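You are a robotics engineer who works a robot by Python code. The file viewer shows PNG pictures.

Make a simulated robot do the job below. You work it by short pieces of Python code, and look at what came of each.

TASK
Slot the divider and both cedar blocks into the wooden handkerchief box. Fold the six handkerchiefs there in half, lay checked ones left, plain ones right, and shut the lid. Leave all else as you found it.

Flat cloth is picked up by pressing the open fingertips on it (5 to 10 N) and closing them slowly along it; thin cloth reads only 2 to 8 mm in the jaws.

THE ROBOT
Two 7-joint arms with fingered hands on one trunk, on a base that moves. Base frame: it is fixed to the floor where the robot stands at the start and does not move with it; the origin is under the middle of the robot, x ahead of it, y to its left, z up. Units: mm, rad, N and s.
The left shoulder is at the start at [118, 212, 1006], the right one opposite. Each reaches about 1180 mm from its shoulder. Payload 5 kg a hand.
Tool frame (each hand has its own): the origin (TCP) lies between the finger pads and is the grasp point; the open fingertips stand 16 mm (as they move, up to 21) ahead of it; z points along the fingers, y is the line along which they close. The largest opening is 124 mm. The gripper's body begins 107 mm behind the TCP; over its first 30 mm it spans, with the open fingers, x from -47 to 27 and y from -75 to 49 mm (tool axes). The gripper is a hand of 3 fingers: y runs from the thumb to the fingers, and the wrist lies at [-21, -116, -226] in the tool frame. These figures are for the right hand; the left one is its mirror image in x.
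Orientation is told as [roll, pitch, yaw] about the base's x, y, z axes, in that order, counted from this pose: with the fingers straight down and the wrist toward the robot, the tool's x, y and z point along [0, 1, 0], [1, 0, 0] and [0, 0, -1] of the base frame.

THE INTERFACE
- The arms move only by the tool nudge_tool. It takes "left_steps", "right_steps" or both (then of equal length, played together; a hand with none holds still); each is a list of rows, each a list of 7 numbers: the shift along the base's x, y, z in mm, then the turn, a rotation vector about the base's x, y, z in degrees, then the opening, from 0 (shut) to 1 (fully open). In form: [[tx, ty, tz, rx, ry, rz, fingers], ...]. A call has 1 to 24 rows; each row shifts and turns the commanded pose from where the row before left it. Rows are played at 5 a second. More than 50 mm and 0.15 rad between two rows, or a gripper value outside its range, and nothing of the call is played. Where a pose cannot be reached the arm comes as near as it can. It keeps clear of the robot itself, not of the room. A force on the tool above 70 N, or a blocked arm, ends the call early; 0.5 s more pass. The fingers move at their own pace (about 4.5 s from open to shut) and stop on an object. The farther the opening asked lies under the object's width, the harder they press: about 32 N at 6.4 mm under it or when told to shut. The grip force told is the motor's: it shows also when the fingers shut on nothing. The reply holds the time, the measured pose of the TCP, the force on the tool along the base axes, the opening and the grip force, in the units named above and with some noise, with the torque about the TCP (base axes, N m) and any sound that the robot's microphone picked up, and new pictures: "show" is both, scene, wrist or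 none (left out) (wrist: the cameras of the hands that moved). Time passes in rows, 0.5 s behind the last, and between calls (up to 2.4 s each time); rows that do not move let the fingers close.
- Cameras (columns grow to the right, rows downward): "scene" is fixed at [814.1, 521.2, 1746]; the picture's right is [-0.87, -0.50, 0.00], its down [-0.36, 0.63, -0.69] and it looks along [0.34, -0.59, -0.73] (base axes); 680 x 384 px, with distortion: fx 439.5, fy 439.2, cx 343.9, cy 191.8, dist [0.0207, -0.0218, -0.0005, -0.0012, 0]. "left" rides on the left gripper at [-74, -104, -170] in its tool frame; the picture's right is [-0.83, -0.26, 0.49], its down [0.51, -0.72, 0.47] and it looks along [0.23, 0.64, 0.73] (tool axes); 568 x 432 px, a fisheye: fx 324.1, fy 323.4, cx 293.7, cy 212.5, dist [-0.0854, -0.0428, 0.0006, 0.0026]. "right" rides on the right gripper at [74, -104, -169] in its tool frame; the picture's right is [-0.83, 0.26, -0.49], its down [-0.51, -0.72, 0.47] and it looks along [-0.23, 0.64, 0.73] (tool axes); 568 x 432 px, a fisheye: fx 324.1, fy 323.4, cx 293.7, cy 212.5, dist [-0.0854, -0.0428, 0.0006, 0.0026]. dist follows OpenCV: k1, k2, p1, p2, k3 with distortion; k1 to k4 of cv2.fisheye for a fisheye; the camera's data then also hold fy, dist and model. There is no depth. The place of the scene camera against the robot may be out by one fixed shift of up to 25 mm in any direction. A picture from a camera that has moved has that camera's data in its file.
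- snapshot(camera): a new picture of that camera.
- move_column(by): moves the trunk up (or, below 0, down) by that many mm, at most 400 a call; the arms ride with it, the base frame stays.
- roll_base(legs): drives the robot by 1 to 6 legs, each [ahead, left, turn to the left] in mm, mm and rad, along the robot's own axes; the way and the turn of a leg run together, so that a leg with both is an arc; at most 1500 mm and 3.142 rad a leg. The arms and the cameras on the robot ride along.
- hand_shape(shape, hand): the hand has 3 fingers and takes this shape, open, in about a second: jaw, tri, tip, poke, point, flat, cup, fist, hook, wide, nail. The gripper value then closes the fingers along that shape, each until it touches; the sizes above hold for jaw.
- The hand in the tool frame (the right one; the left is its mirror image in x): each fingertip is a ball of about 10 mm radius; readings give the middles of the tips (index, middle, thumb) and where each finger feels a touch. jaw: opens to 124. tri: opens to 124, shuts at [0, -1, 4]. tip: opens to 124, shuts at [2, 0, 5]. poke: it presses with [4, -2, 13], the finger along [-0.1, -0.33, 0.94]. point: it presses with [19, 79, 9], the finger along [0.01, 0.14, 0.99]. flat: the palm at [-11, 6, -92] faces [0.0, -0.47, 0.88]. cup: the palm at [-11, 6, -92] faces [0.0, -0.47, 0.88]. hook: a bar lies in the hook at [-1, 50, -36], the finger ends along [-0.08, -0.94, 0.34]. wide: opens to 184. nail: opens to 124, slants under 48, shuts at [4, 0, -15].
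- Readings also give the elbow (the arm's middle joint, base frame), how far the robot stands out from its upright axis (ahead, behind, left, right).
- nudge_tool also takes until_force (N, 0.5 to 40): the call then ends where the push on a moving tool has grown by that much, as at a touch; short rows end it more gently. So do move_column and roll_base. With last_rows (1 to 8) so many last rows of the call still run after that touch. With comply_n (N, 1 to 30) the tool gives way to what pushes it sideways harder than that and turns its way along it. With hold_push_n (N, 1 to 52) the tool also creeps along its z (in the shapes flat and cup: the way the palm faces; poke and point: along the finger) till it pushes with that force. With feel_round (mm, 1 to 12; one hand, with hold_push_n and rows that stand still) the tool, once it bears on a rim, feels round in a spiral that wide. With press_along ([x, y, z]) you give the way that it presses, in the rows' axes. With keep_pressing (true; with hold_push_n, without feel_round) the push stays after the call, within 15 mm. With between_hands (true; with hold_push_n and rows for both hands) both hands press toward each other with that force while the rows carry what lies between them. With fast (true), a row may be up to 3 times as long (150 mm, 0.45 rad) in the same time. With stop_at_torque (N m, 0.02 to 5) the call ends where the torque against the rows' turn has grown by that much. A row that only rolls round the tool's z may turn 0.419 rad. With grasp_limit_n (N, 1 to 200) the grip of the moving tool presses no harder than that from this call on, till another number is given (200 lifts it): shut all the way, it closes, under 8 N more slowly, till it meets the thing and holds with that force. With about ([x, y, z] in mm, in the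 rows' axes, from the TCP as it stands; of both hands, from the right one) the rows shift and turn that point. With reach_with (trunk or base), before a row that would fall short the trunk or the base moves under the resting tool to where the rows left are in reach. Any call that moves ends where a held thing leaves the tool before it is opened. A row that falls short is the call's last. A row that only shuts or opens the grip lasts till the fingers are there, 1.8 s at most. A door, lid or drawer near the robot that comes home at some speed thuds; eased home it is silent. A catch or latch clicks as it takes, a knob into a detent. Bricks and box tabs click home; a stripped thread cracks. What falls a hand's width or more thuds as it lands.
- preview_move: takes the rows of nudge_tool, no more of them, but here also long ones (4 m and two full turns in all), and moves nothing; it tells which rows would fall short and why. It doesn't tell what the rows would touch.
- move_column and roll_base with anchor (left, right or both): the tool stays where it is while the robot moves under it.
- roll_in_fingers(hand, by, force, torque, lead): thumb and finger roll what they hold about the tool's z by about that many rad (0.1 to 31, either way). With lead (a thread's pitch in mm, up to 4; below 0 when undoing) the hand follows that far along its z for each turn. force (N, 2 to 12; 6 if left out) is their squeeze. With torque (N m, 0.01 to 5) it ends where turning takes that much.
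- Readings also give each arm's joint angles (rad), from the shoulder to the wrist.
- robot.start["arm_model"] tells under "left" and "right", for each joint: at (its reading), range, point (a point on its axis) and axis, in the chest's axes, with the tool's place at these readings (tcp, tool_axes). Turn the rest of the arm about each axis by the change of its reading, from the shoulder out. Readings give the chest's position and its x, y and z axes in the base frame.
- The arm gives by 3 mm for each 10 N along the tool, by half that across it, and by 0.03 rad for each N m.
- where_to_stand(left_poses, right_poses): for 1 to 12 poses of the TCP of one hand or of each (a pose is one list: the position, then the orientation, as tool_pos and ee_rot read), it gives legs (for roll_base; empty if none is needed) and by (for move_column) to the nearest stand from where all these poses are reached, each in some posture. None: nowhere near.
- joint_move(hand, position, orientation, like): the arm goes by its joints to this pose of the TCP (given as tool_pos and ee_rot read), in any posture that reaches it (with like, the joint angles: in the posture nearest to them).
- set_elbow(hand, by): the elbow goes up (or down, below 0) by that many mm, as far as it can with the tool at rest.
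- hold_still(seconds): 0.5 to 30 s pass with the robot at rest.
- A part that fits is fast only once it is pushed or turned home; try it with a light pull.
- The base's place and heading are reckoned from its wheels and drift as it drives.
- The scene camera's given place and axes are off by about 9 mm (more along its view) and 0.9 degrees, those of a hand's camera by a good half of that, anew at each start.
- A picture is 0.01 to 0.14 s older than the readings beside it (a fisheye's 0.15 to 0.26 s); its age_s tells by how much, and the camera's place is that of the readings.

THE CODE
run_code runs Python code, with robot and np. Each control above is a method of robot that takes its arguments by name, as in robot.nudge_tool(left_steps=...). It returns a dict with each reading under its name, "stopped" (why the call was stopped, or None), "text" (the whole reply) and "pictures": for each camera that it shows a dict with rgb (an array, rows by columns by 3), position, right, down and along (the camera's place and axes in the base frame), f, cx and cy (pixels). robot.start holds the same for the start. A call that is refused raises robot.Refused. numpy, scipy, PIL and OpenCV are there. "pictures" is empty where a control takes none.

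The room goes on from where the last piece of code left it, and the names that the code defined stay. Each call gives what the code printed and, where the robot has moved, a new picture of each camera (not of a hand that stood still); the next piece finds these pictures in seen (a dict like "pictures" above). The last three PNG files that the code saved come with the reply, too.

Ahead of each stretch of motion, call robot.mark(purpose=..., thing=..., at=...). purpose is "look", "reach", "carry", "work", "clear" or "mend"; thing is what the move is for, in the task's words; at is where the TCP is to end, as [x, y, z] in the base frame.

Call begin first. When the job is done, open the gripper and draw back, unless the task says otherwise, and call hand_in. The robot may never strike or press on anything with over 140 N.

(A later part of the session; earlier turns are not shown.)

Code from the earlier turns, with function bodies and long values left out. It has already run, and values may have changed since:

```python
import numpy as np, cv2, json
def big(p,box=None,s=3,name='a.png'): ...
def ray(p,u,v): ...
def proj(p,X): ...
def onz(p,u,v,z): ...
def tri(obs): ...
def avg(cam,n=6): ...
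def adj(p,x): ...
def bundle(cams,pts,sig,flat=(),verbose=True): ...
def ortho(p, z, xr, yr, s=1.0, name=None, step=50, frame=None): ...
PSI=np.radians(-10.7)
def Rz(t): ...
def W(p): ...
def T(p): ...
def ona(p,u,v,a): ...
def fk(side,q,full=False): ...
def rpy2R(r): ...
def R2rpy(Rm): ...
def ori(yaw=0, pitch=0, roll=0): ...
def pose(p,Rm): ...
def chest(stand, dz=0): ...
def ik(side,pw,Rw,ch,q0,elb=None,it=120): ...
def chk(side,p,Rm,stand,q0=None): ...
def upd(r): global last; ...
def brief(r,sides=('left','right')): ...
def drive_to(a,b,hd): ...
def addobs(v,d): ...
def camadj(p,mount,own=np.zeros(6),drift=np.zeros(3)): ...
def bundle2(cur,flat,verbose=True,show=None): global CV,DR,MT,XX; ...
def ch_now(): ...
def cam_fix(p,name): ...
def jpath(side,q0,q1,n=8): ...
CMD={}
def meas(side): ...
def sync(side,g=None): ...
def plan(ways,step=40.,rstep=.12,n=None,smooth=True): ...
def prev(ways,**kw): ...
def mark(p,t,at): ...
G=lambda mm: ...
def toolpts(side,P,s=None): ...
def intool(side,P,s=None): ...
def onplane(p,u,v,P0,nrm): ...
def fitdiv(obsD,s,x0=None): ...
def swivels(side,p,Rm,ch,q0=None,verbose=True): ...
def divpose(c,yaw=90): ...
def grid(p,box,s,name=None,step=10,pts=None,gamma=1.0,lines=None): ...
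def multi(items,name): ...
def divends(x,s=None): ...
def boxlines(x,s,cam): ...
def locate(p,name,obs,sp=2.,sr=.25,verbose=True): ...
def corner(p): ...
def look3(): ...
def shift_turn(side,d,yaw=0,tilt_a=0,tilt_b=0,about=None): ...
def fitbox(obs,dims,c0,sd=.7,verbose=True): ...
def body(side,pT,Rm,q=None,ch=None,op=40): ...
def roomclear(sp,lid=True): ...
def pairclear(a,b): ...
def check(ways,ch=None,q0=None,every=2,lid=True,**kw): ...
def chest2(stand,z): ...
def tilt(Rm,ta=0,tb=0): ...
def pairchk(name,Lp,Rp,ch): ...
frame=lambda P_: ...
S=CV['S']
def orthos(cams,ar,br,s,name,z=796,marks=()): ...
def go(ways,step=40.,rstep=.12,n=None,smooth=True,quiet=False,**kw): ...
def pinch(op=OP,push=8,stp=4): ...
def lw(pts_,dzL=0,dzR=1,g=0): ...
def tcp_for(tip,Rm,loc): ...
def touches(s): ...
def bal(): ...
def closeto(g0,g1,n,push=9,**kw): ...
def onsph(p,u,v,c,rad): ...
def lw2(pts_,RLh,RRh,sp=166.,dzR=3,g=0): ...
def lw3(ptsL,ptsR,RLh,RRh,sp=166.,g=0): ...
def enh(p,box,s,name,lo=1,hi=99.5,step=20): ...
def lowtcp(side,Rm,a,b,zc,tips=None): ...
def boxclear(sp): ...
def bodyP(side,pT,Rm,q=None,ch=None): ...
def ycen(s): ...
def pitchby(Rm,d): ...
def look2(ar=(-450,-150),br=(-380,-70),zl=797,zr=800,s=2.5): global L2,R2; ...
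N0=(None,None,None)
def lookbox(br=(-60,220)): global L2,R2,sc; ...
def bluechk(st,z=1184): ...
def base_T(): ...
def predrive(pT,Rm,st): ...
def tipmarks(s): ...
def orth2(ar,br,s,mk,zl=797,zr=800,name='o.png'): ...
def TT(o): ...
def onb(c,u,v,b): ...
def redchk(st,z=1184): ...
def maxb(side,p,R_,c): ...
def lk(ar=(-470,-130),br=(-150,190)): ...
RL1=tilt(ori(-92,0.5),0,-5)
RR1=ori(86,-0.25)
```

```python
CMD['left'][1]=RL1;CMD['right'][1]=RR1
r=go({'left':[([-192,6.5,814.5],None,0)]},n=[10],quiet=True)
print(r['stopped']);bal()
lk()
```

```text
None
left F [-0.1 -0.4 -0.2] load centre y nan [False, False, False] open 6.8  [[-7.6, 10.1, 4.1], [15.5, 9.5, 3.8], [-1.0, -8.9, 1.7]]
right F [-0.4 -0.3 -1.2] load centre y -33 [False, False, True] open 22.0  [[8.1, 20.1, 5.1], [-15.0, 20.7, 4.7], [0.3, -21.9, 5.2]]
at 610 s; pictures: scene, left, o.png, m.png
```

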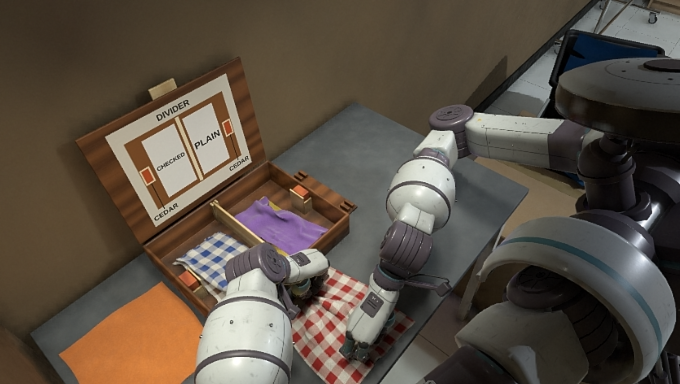

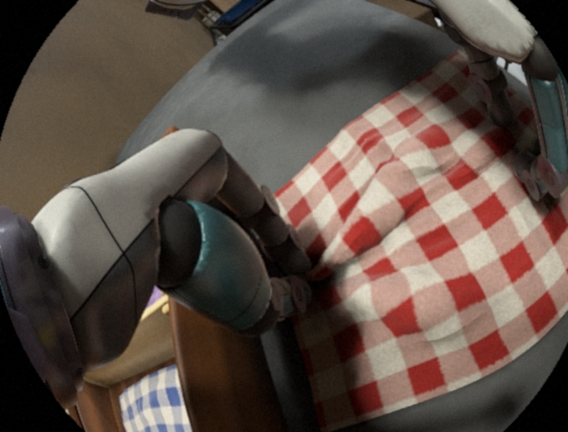

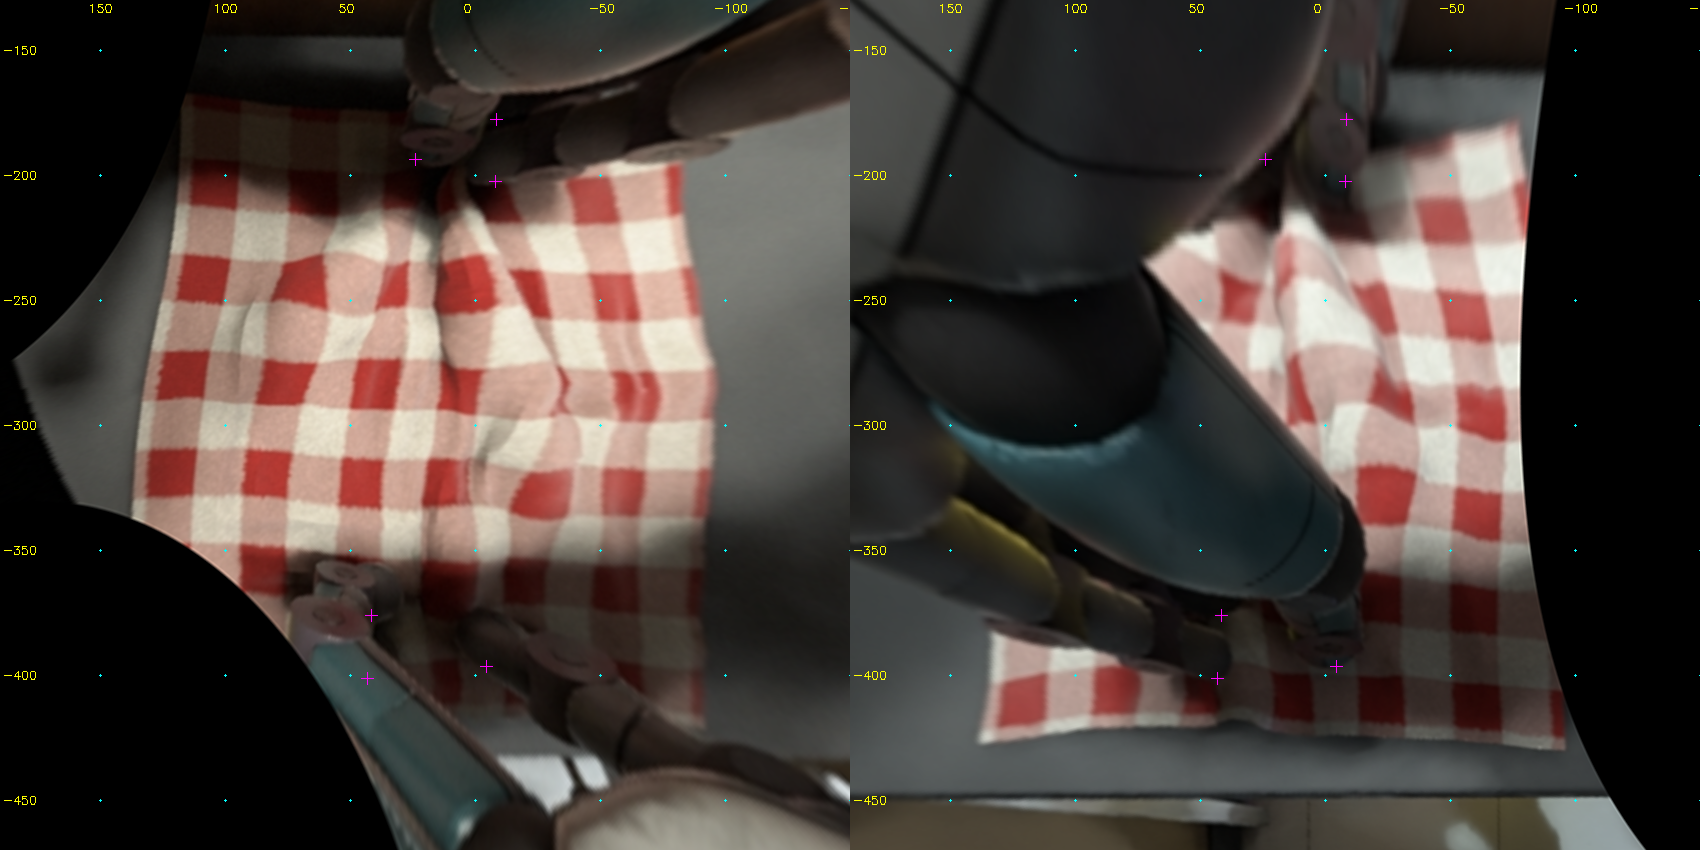

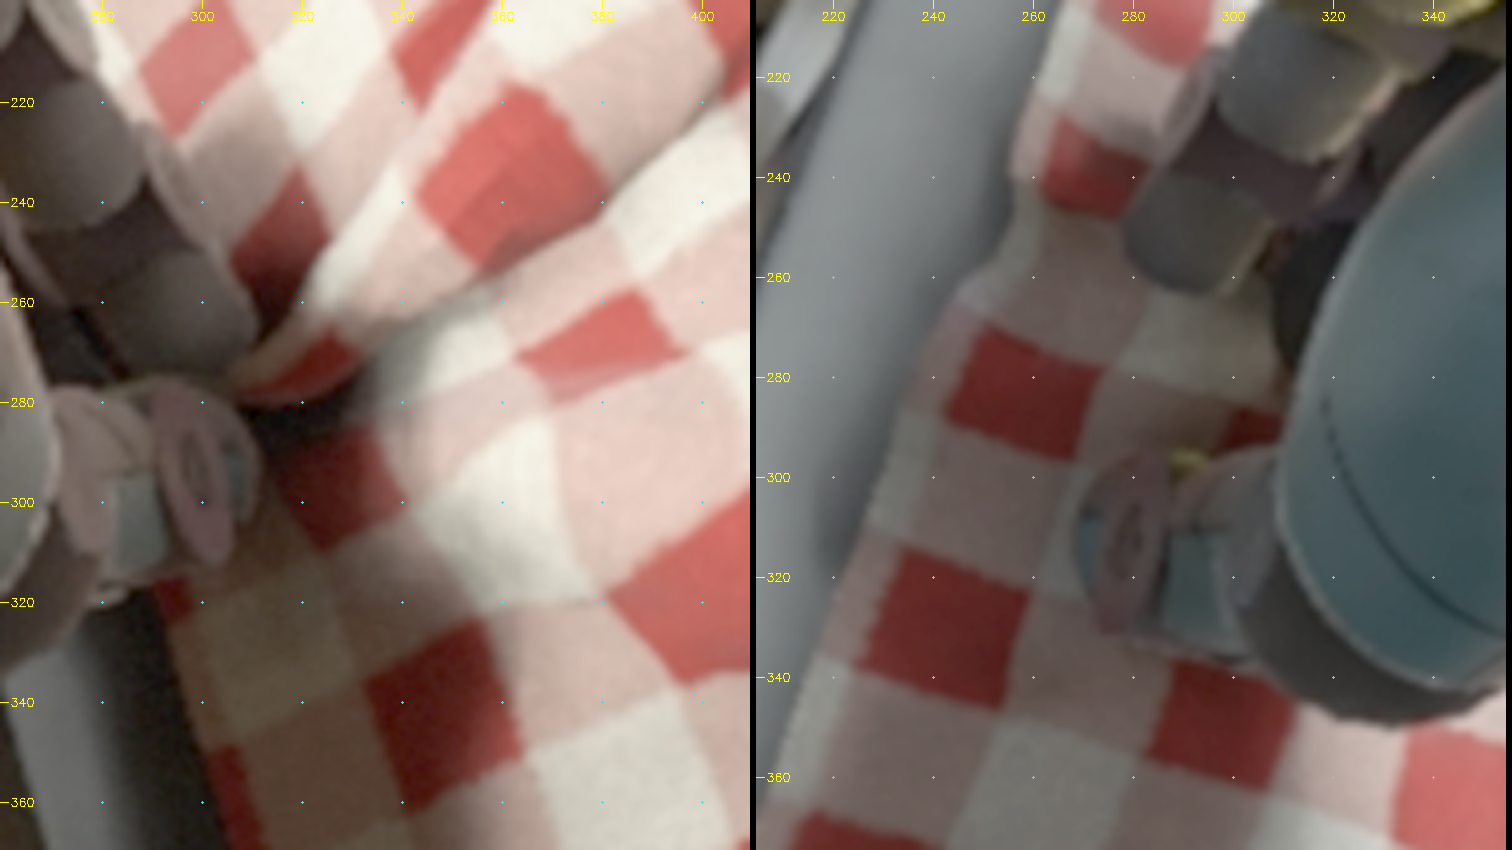

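```python
mark('carry','red checked handkerchief',[-196,7,870])
r=go({'left':[([-192,6.5,819],None,0),([-194,7,870],None,0)],'right':[([-390,21,828],None,G(22)),([-392,21,845],None,G(40))]},n=[2,7])
bal()
lk()
```

```text
t 612.2 stopped: None
  l T [-193.4    6.1  870.2] rpy [  5.3  -0.7 -91.8] F [-0.1  0.3  0.2] open 6.8 grip 7.9 elb [-527.  408. 1138.] q [1.44, 1.47, -1.04, 2.17, 1.92, -1.01, -1.02]
  r T [-391.6   21.1  844. ] rpy [ 0.2 -0.1 86.1] F [ 0.4 -0.4  0.7] open 39.4 grip 0.1 elb [-233. -509. 1001.] q [1.75, 0.06, -1.57, 2.16, 0.94, -1.18, 0.52]
   | left joints allow a turn about the tool's z of: [2.793, -1.222]
   | right joints allow a turn about the tool's z of: [1.92, -1.92]
left F [-0.  -0.3 -0.2] load centre y nan [False, False, False] open 6.8  [[-8.3, 9.4, 4.2], [15.5, 9.5, 3.8], [-1.0, -8.9, 1.7]]
right F [-0.4 -0.4 -0.7] load centre y nan [False, False, False] open 39.4  [[8.3, 30.3, 5.1], [-14.9, 30.2, 4.5], [-0.7, -30.7, 4.1]]
at 612 s; pictures: scene, right, left, o.png, m.png
```

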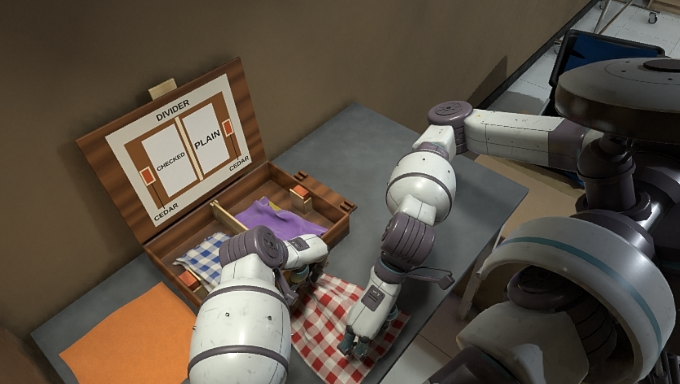

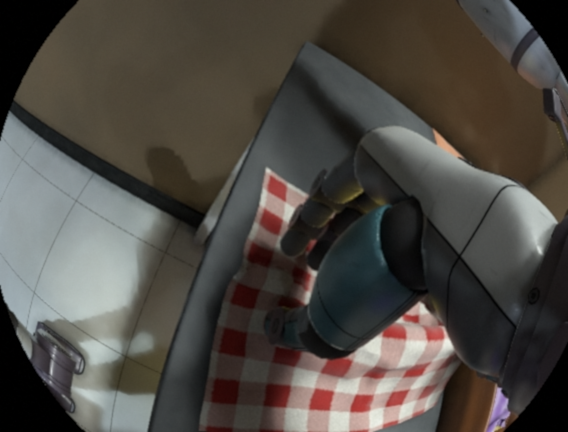

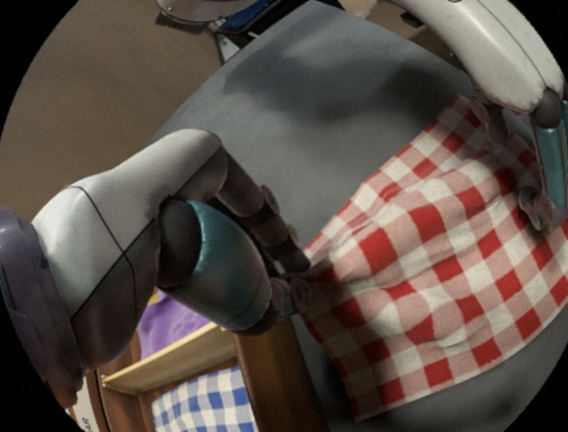

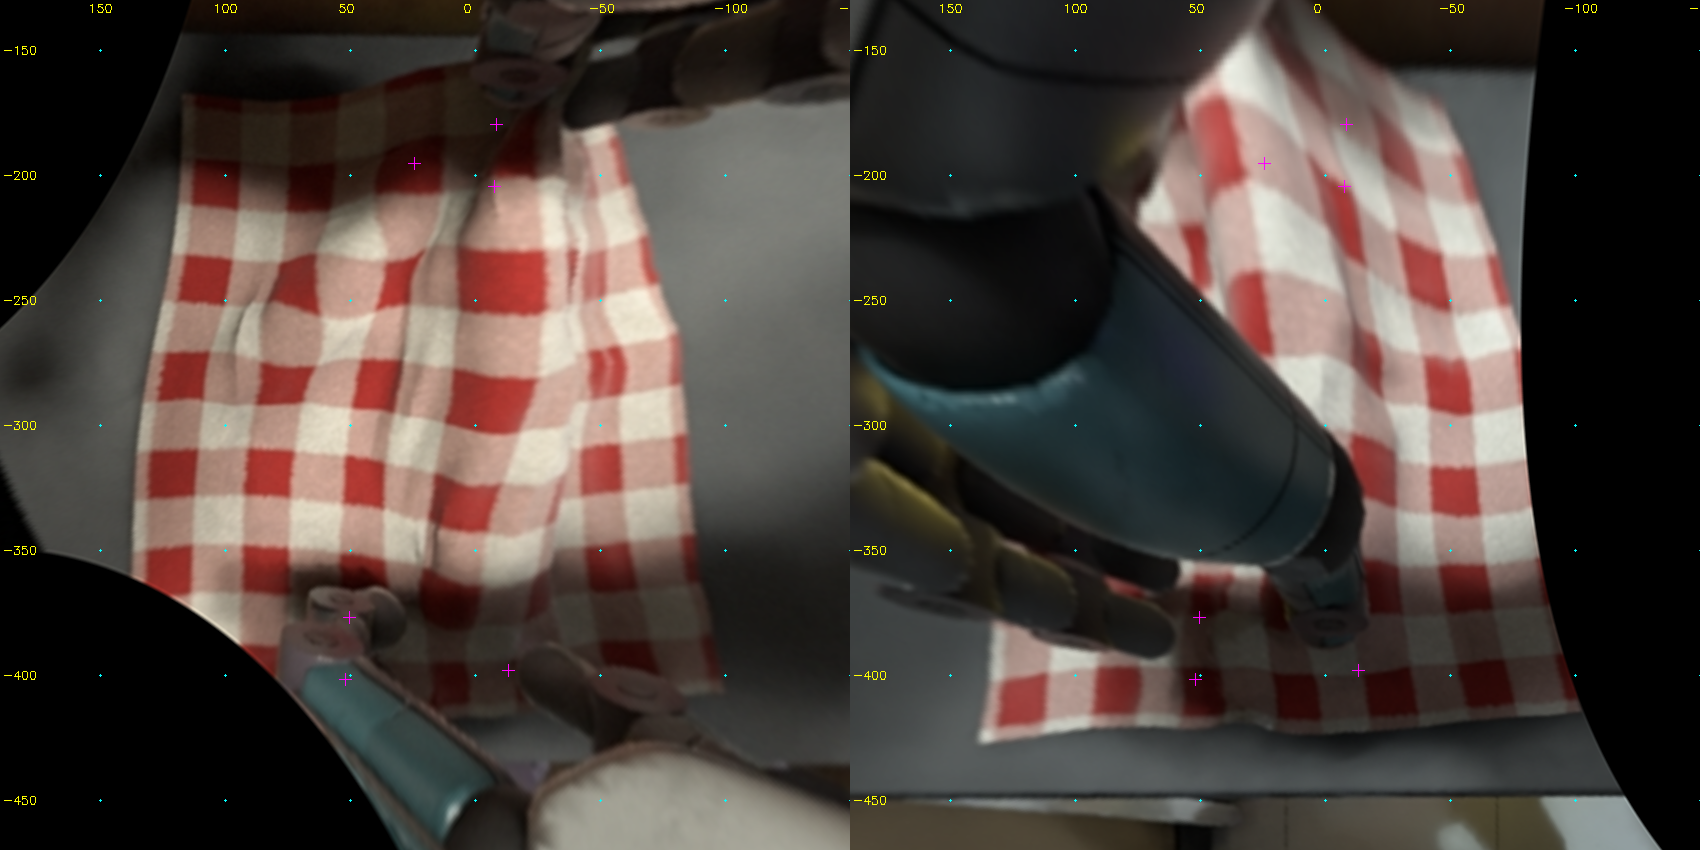

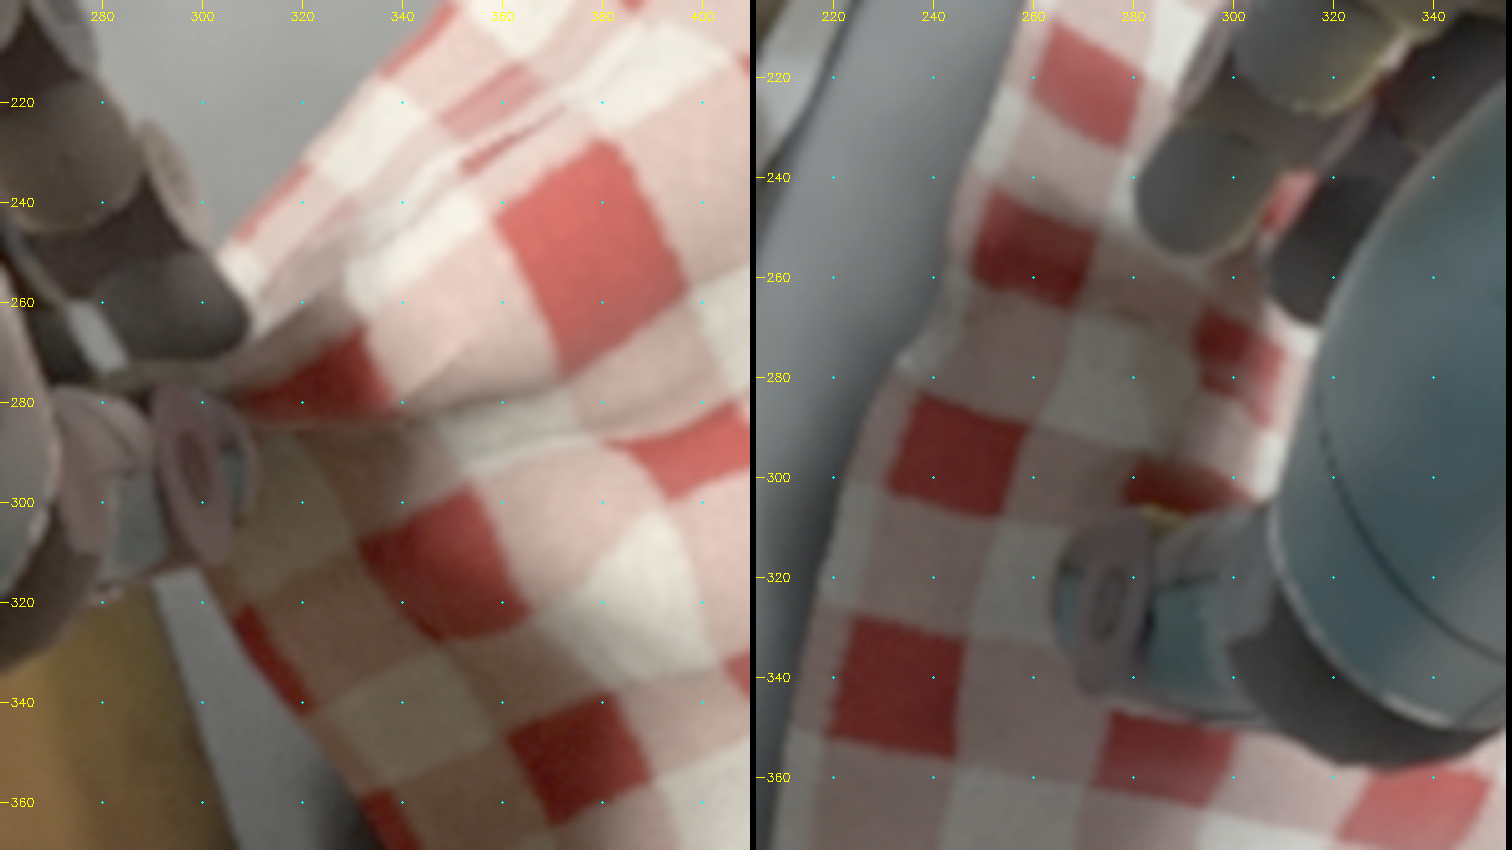

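```python
mark('work','red checked handkerchief',[-396,-10,817])
RRg=ori(88,-3.3)
r=go({'right':[([-396,29,821],RRg,G(46))]},n=[4],quiet=True)
r=go({'right':[N0]},n=[4],hold_push_n=7,press_along=[0,0,-1],quiet=True)
bal();print(np.round(tipmarks('right')))
z=T(CMD['right'][0])[2]
r=go({'right':[([-396,-1,z],None,None)]},n=[8],hold_push_n=7,press_along=[0,0,-1])
bal();print(np.round(tipmarks('right')))
lk()
```

```text
left F [-0.4 -0.5  0.1] load centre y nan [False, False, False] open 6.8  [[-8.3, 9.4, 4.2], [15.5, 9.5, 3.8], [-1.0, -8.9, 1.7]]
right F [-0.6 -0.8 -7. ] load centre y 33 [True, False, False] open 44.9  [[8.3, 31.7, 5.2], [-15.0, 32.2, 4.8], [-0.5, -33.9, 4.3]]
[[-407.   63.  801.]
 [-382.   62.  801.]
 [-401.   -8.  804.]]
t 616.6 stopped: None
  r T [-395.9   -0.3  818.2] rpy [ 0.2  2.2 88.2] F [0.  0.8 7.9] open 46.4 grip 0.1 elb [-237. -525.  993.] q [1.74, 0.09, -1.61, 2.17, 0.95, -1.17, 0.46]
   | right_touch: [[13.9, 35.3, 16.2], [-9.9, 28.6, 16.1], -]
   | right joints allow a turn about the tool's z of: [1.92, -1.745]
left F [ 0.1 -0.4  0.2] load centre y nan [False, False, False] open 6.8  [[-8.3, 9.4, 4.2], [15.5, 9.5, 3.8], [-1.0, -8.9, 1.7]]
right F [ 0.   0.5 -7.9] load centre y 32 [True, True, False] open 46.4  [[7.6, 33.2, 5.3], [-16.0, 31.4, 5.0], [-0.5, -33.9, 4.3]]
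[[-407.   33.  801.]
 [-382.   32.  801.]
 [-401.  -39.  804.]]
at 617 s; pictures: scene, right, o.png, m.png
```

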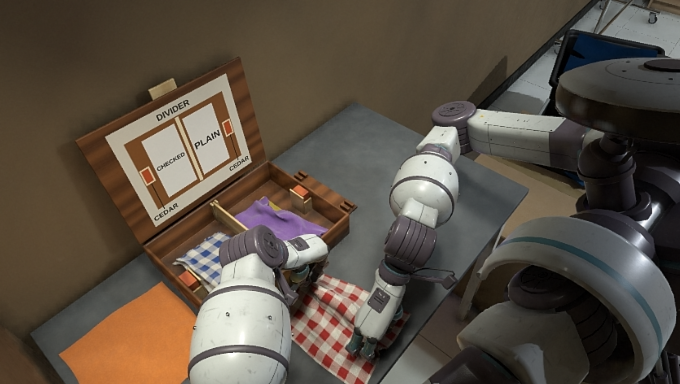

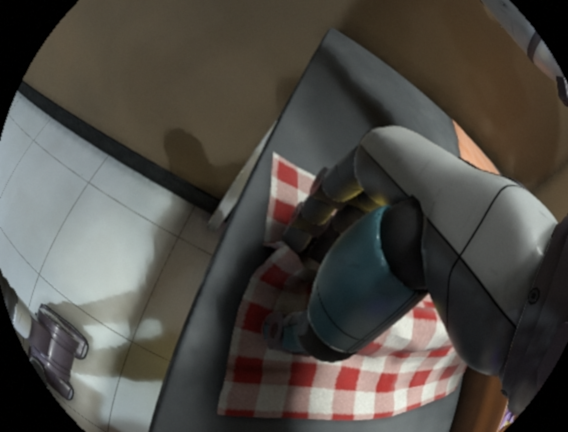

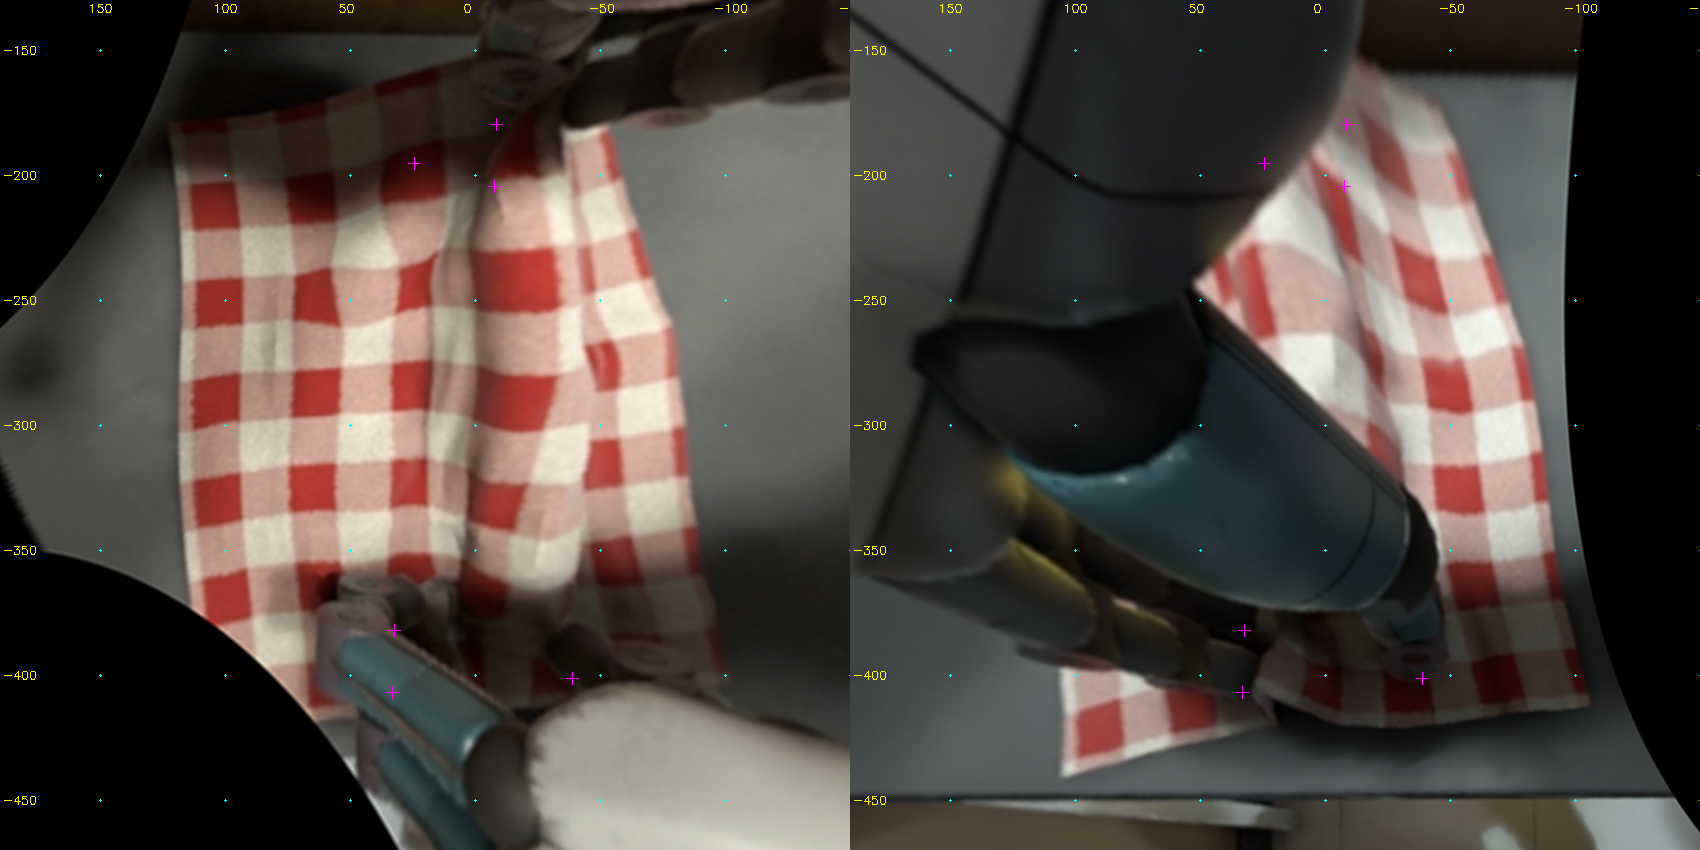

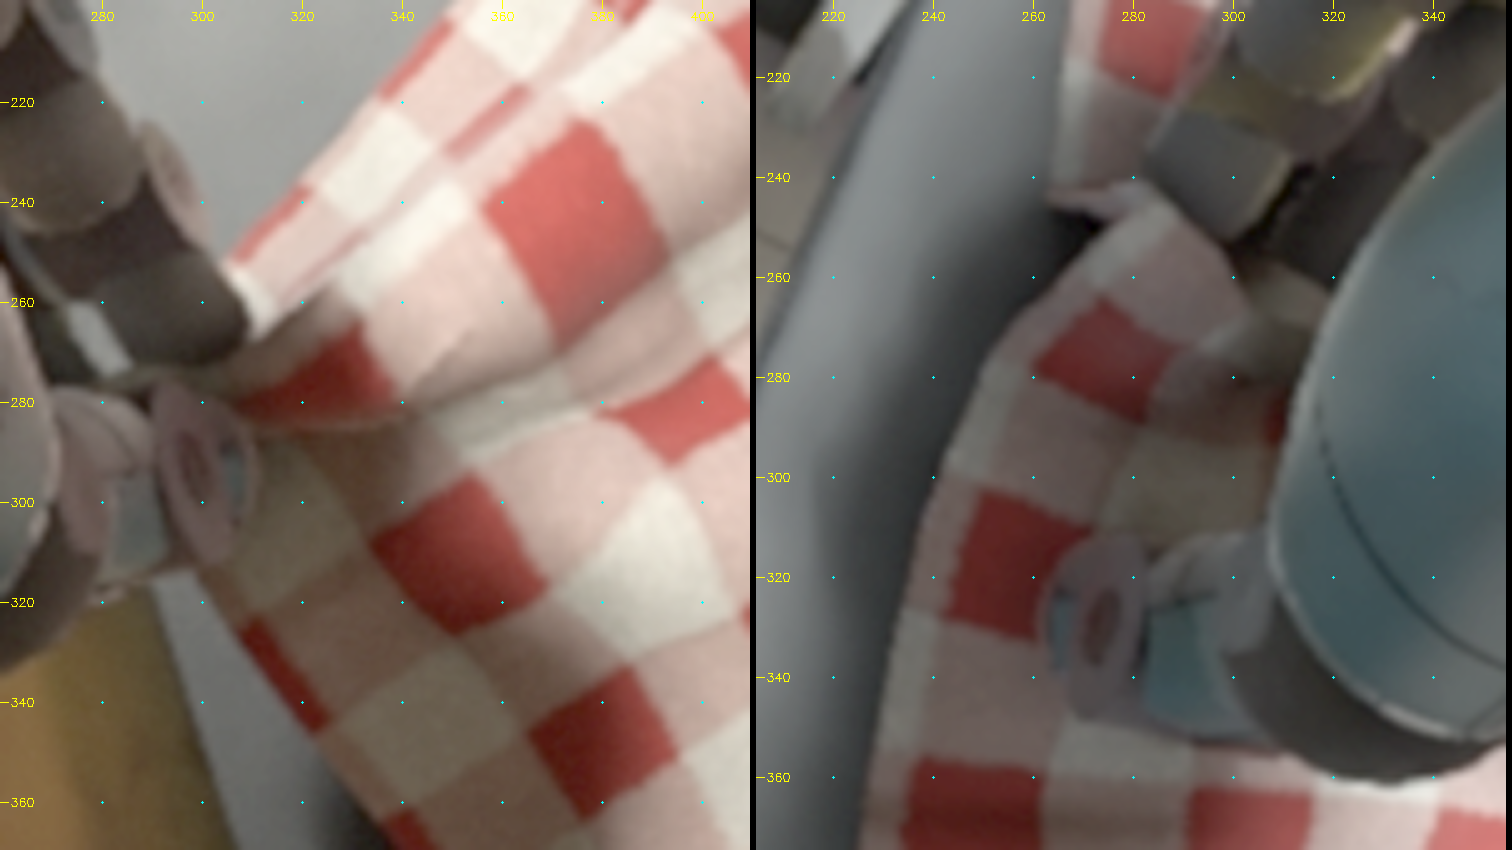

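```python
RR1=ori(88,-0.2)
z=T(CMD['right'][0])[2]
r=go({'right':[([-395,-1,z-1.5],RR1,None),N0]},n=[3,3],hold_push_n=5.5,press_along=[0,0,-1],quiet=True)
bal()
r=go({'right':[(None,None,0)]},n=[14],hold_push_n=5)
bal()
lk()
```

```text
left F [-0.2 -0.2 -0.2] load centre y nan [False, False, False] open 6.8  [[-8.3, 9.4, 4.2], [15.5, 9.5, 3.8], [-1.0, -8.9, 1.7]]
right F [ 0.2 -0.2 -5.3] load centre y -31 [False, False, True] open 46.6  [[8.1, 31.7, 5.1], [-16.3, 33.5, 5.0], [-0.5, -34.3, 2.7]]
t 623.3 stopped: None
  r T [-394.2   -1.1  816.6] rpy [-0.1 -0.3 88.2] F [1.2 0.3 5.1] open 3.0 grip 7.8 elb [-243. -537.  984.] q [1.72, 0.12, -1.61, 2.18, 0.92, -1.14, 0.46]
   | left_mean force: [-0.71, 0.35, -0.09]
   | right_mean force: [1.11, 0.14, 4.51]
   | right_touch: [-, [-10.1, -1.1, 16.5], -]
   | right joints allow a turn about the tool's z of: [1.222, -2.094]
left F [-0.8 -0.2  0. ] load centre y nan [False, False, False] open 6.8  [[-8.3, 9.4, 4.2], [15.5, 9.5, 3.8], [-1.0, -8.9, 1.7]]
right F [-1.2  0.4 -5.1] load centre y -8 [False, True, False] open 3.0  [[8.9, 12.6, 3.8], [-15.5, 2.3, 4.9], [0.5, -10.8, 1.6]]
at 623 s; pictures: scene, right, o.png, m.png
```

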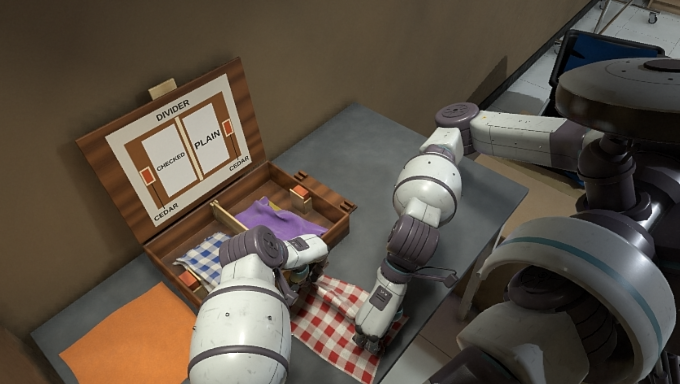

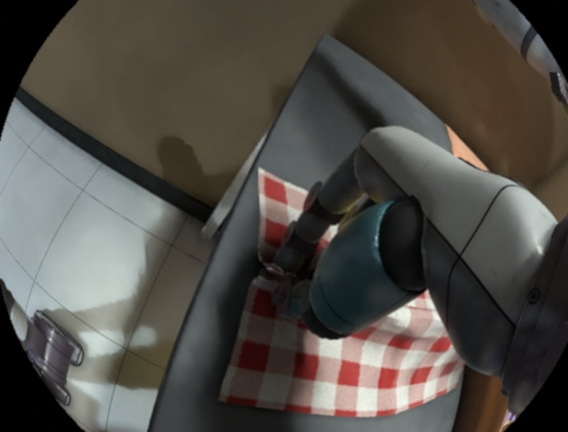

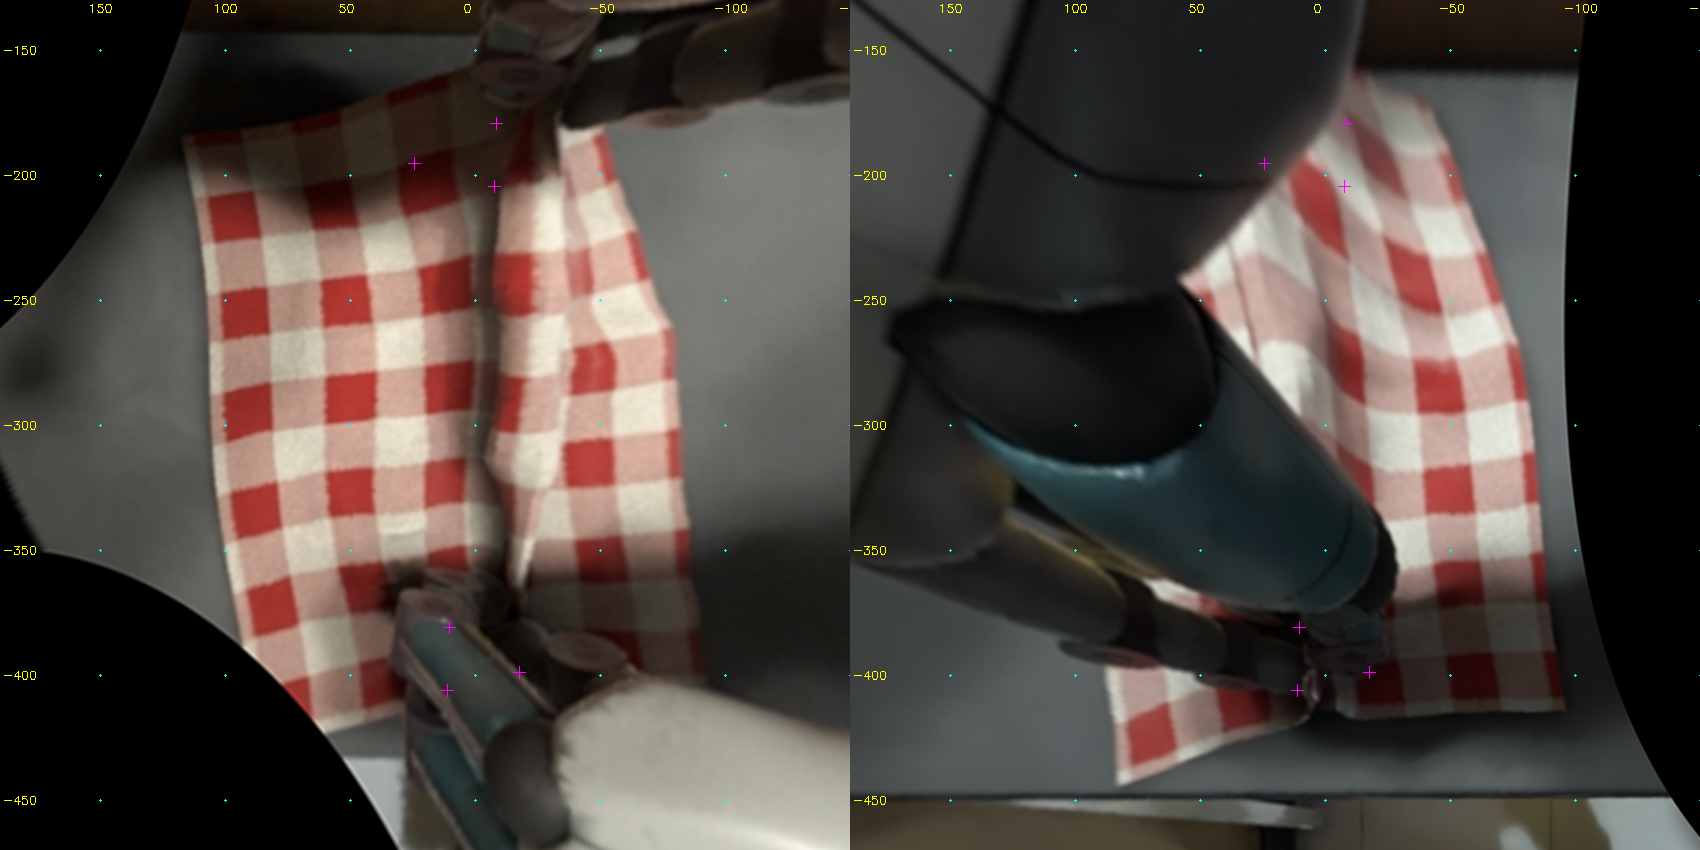

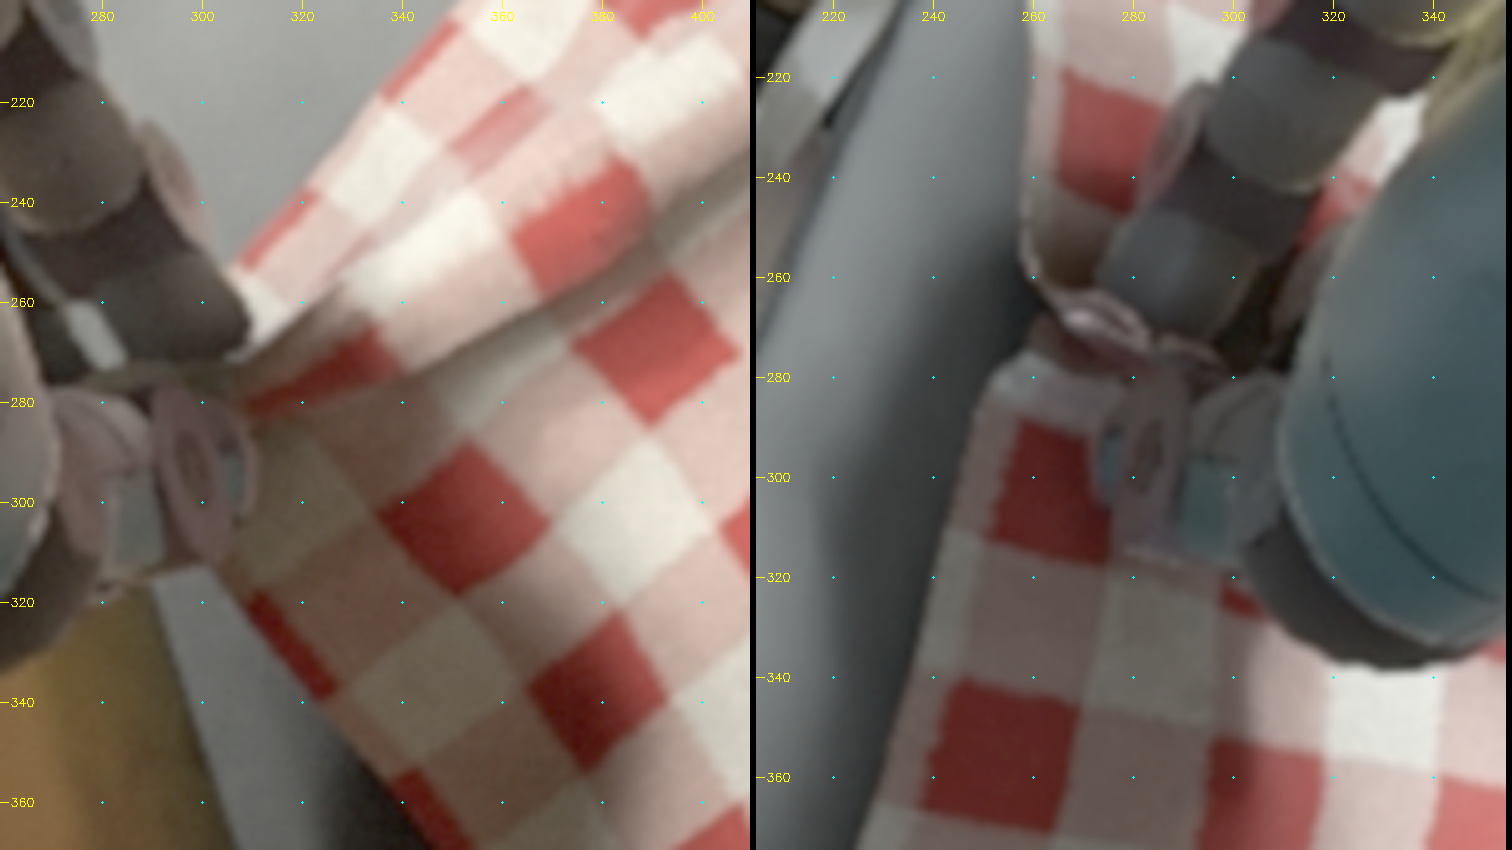

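```python
mark('carry','red checked handkerchief',[-196,30,1025])
RLa=tilt(ori(-90),0,-11.5);RRa=tilt(ori(90),0,1)
r=go({'left':[([-195,7,870],None,0),([-197,7,890],None,0),([-197,30,1025],RLa,0)],'right':[([-395,-1,821],None,0),([-393,3,880],None,0),([-393,30,1028],RRa,0)]},n=[2,5,8])
bal()
L2=cam_fix(avg('left',8),'left');R2=cam_fix(avg('right',8),'right');sc=dict(S,rgb=avg('scene',6)['rgb'])
multi([(L2,(200,60,568,432),2.1,dict(step=40,gamma=.7)),(R2,(140,130,520,432),2.1,dict(step=40,gamma=.7))],'m.png')
```

```text
t 626.8 stopped: None
  l T [-196.    29.7 1025.6] rpy [ 11.6  -0.3 -90. ] F [-0.3  0.3  0.5] open 6.7 grip 7.7 elb [-563.  417. 1180.] q [1.57, 1.57, -0.83, 2.22, 2.06, -1.15, -0.94]
  r T [-393.7   30.5 1028.7] rpy [ 1.1 -0.1 90.2] F [ 0.5 -0.5  0.5] open 2.9 grip 7.5 elb [-203. -473. 1112.] q [1.97, -0.03, -1.29, 2.14, 1.32, -1.31, 0.48]
   | left joints allow a turn about the tool's z of: [2.618, -1.047]
   | right joints allow a turn about the tool's z of: [2.269, -1.745]
left F [-0.1 -0.3 -0.5] load centre y nan [False, False, False] open 6.7  [[-8.3, 9.4, 4.2], [15.5, 9.5, 3.8], [0.1, -9.3, 1.7]]
right F [-0.5 -0.5 -0.5] load centre y nan [False, False, False] open 2.9  [[8.9, 12.6, 3.8], [-15.6, 1.3, 4.9], [0.5, -10.8, 1.6]]
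at 627 s; pictures: scene, right, left, m.png
```

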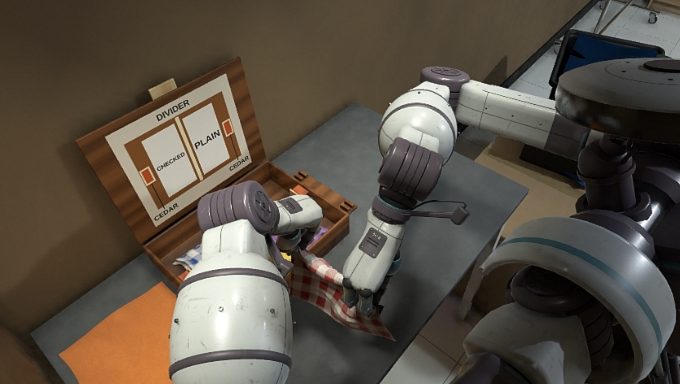

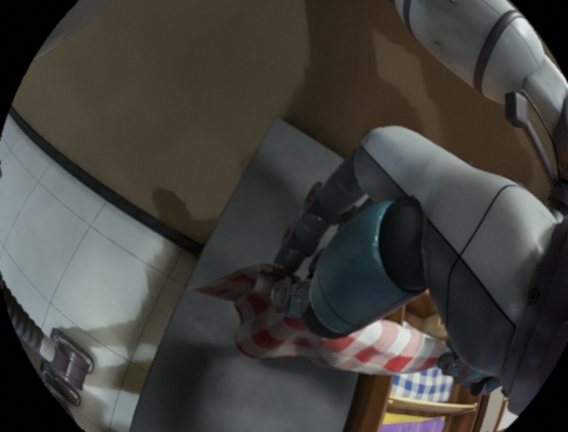

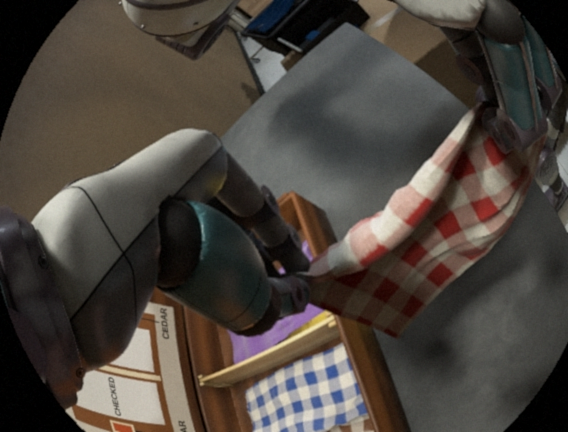

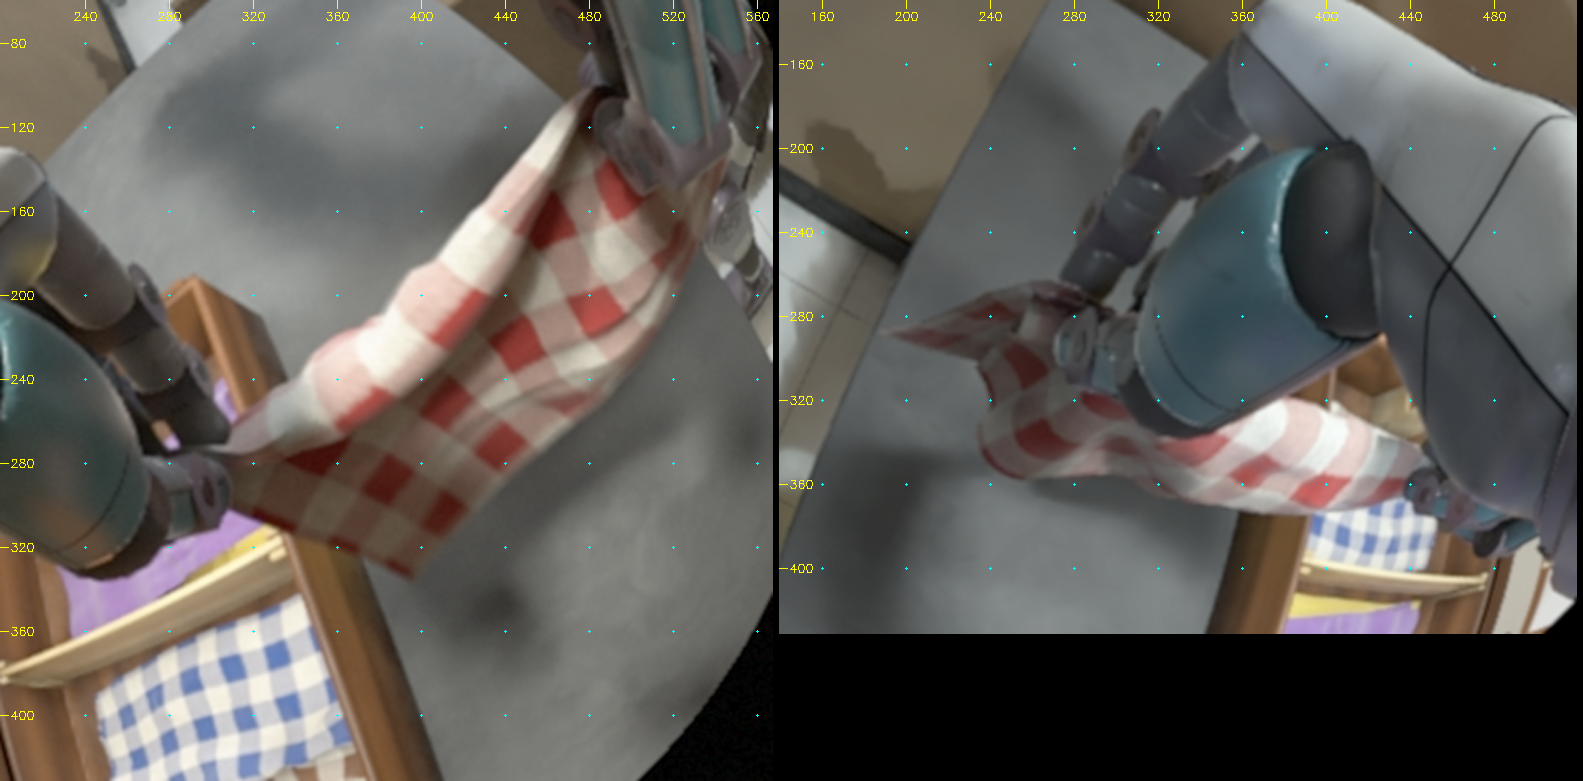

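```python
multi([(sc,(270,230,420,360),5.5,dict(step=20,gamma=.7)),(R2,(175,245,335,375),5.5,dict(step=20,gamma=.6))],'m.png')
for nm,c,u,v in [('L far corner',L2,396,335),('R near corner +b',R2,188,289),('S near corner',sc,394,340),('R -b near corner?',R2,252,357),('L hem',L2,484,254)]:
    o,d=ray(c,u,v);o=T(o);d=np.array(d)@Rz(PSI)
    print(nm,[np.round(o+d*(z-o[2])/d[2]).tolist() for z in (870,890,910,930)])
print(TT([(R2,188,289),(sc,394,340)]))
```

```text
L far corner [[-193.0, 67.0, 870.0], [-201.0, 71.0, 890.0], [-208.0, 76.0, 910.0], [-215.0, 81.0, 930.0]]
R near corner +b [[-445.0, 44.0, 870.0], [-446.0, 37.0, 890.0], [-447.0, 29.0, 910.0], [-448.0, 22.0, 930.0]]
S near corner [[-434.0, 2.0, 870.0], [-438.0, 10.0, 890.0], [-442.0, 18.0, 910.0], [-446.0, 26.0, 930.0]]
R -b near corner? [[-352.0, 4.0, 870.0], [-359.0, -1.0, 890.0], [-365.0, -5.0, 910.0], [-372.0, -10.0, 930.0]]
L hem [[-313.0, 48.0, 870.0], [-312.0, 54.0, 890.0], [-311.0, 60.0, 910.0], [-311.0, 66.0, 930.0]]
(array([-446.,   24.,  925.]), [1.4, 1.4])
at 627 s; pictures: m.png
```

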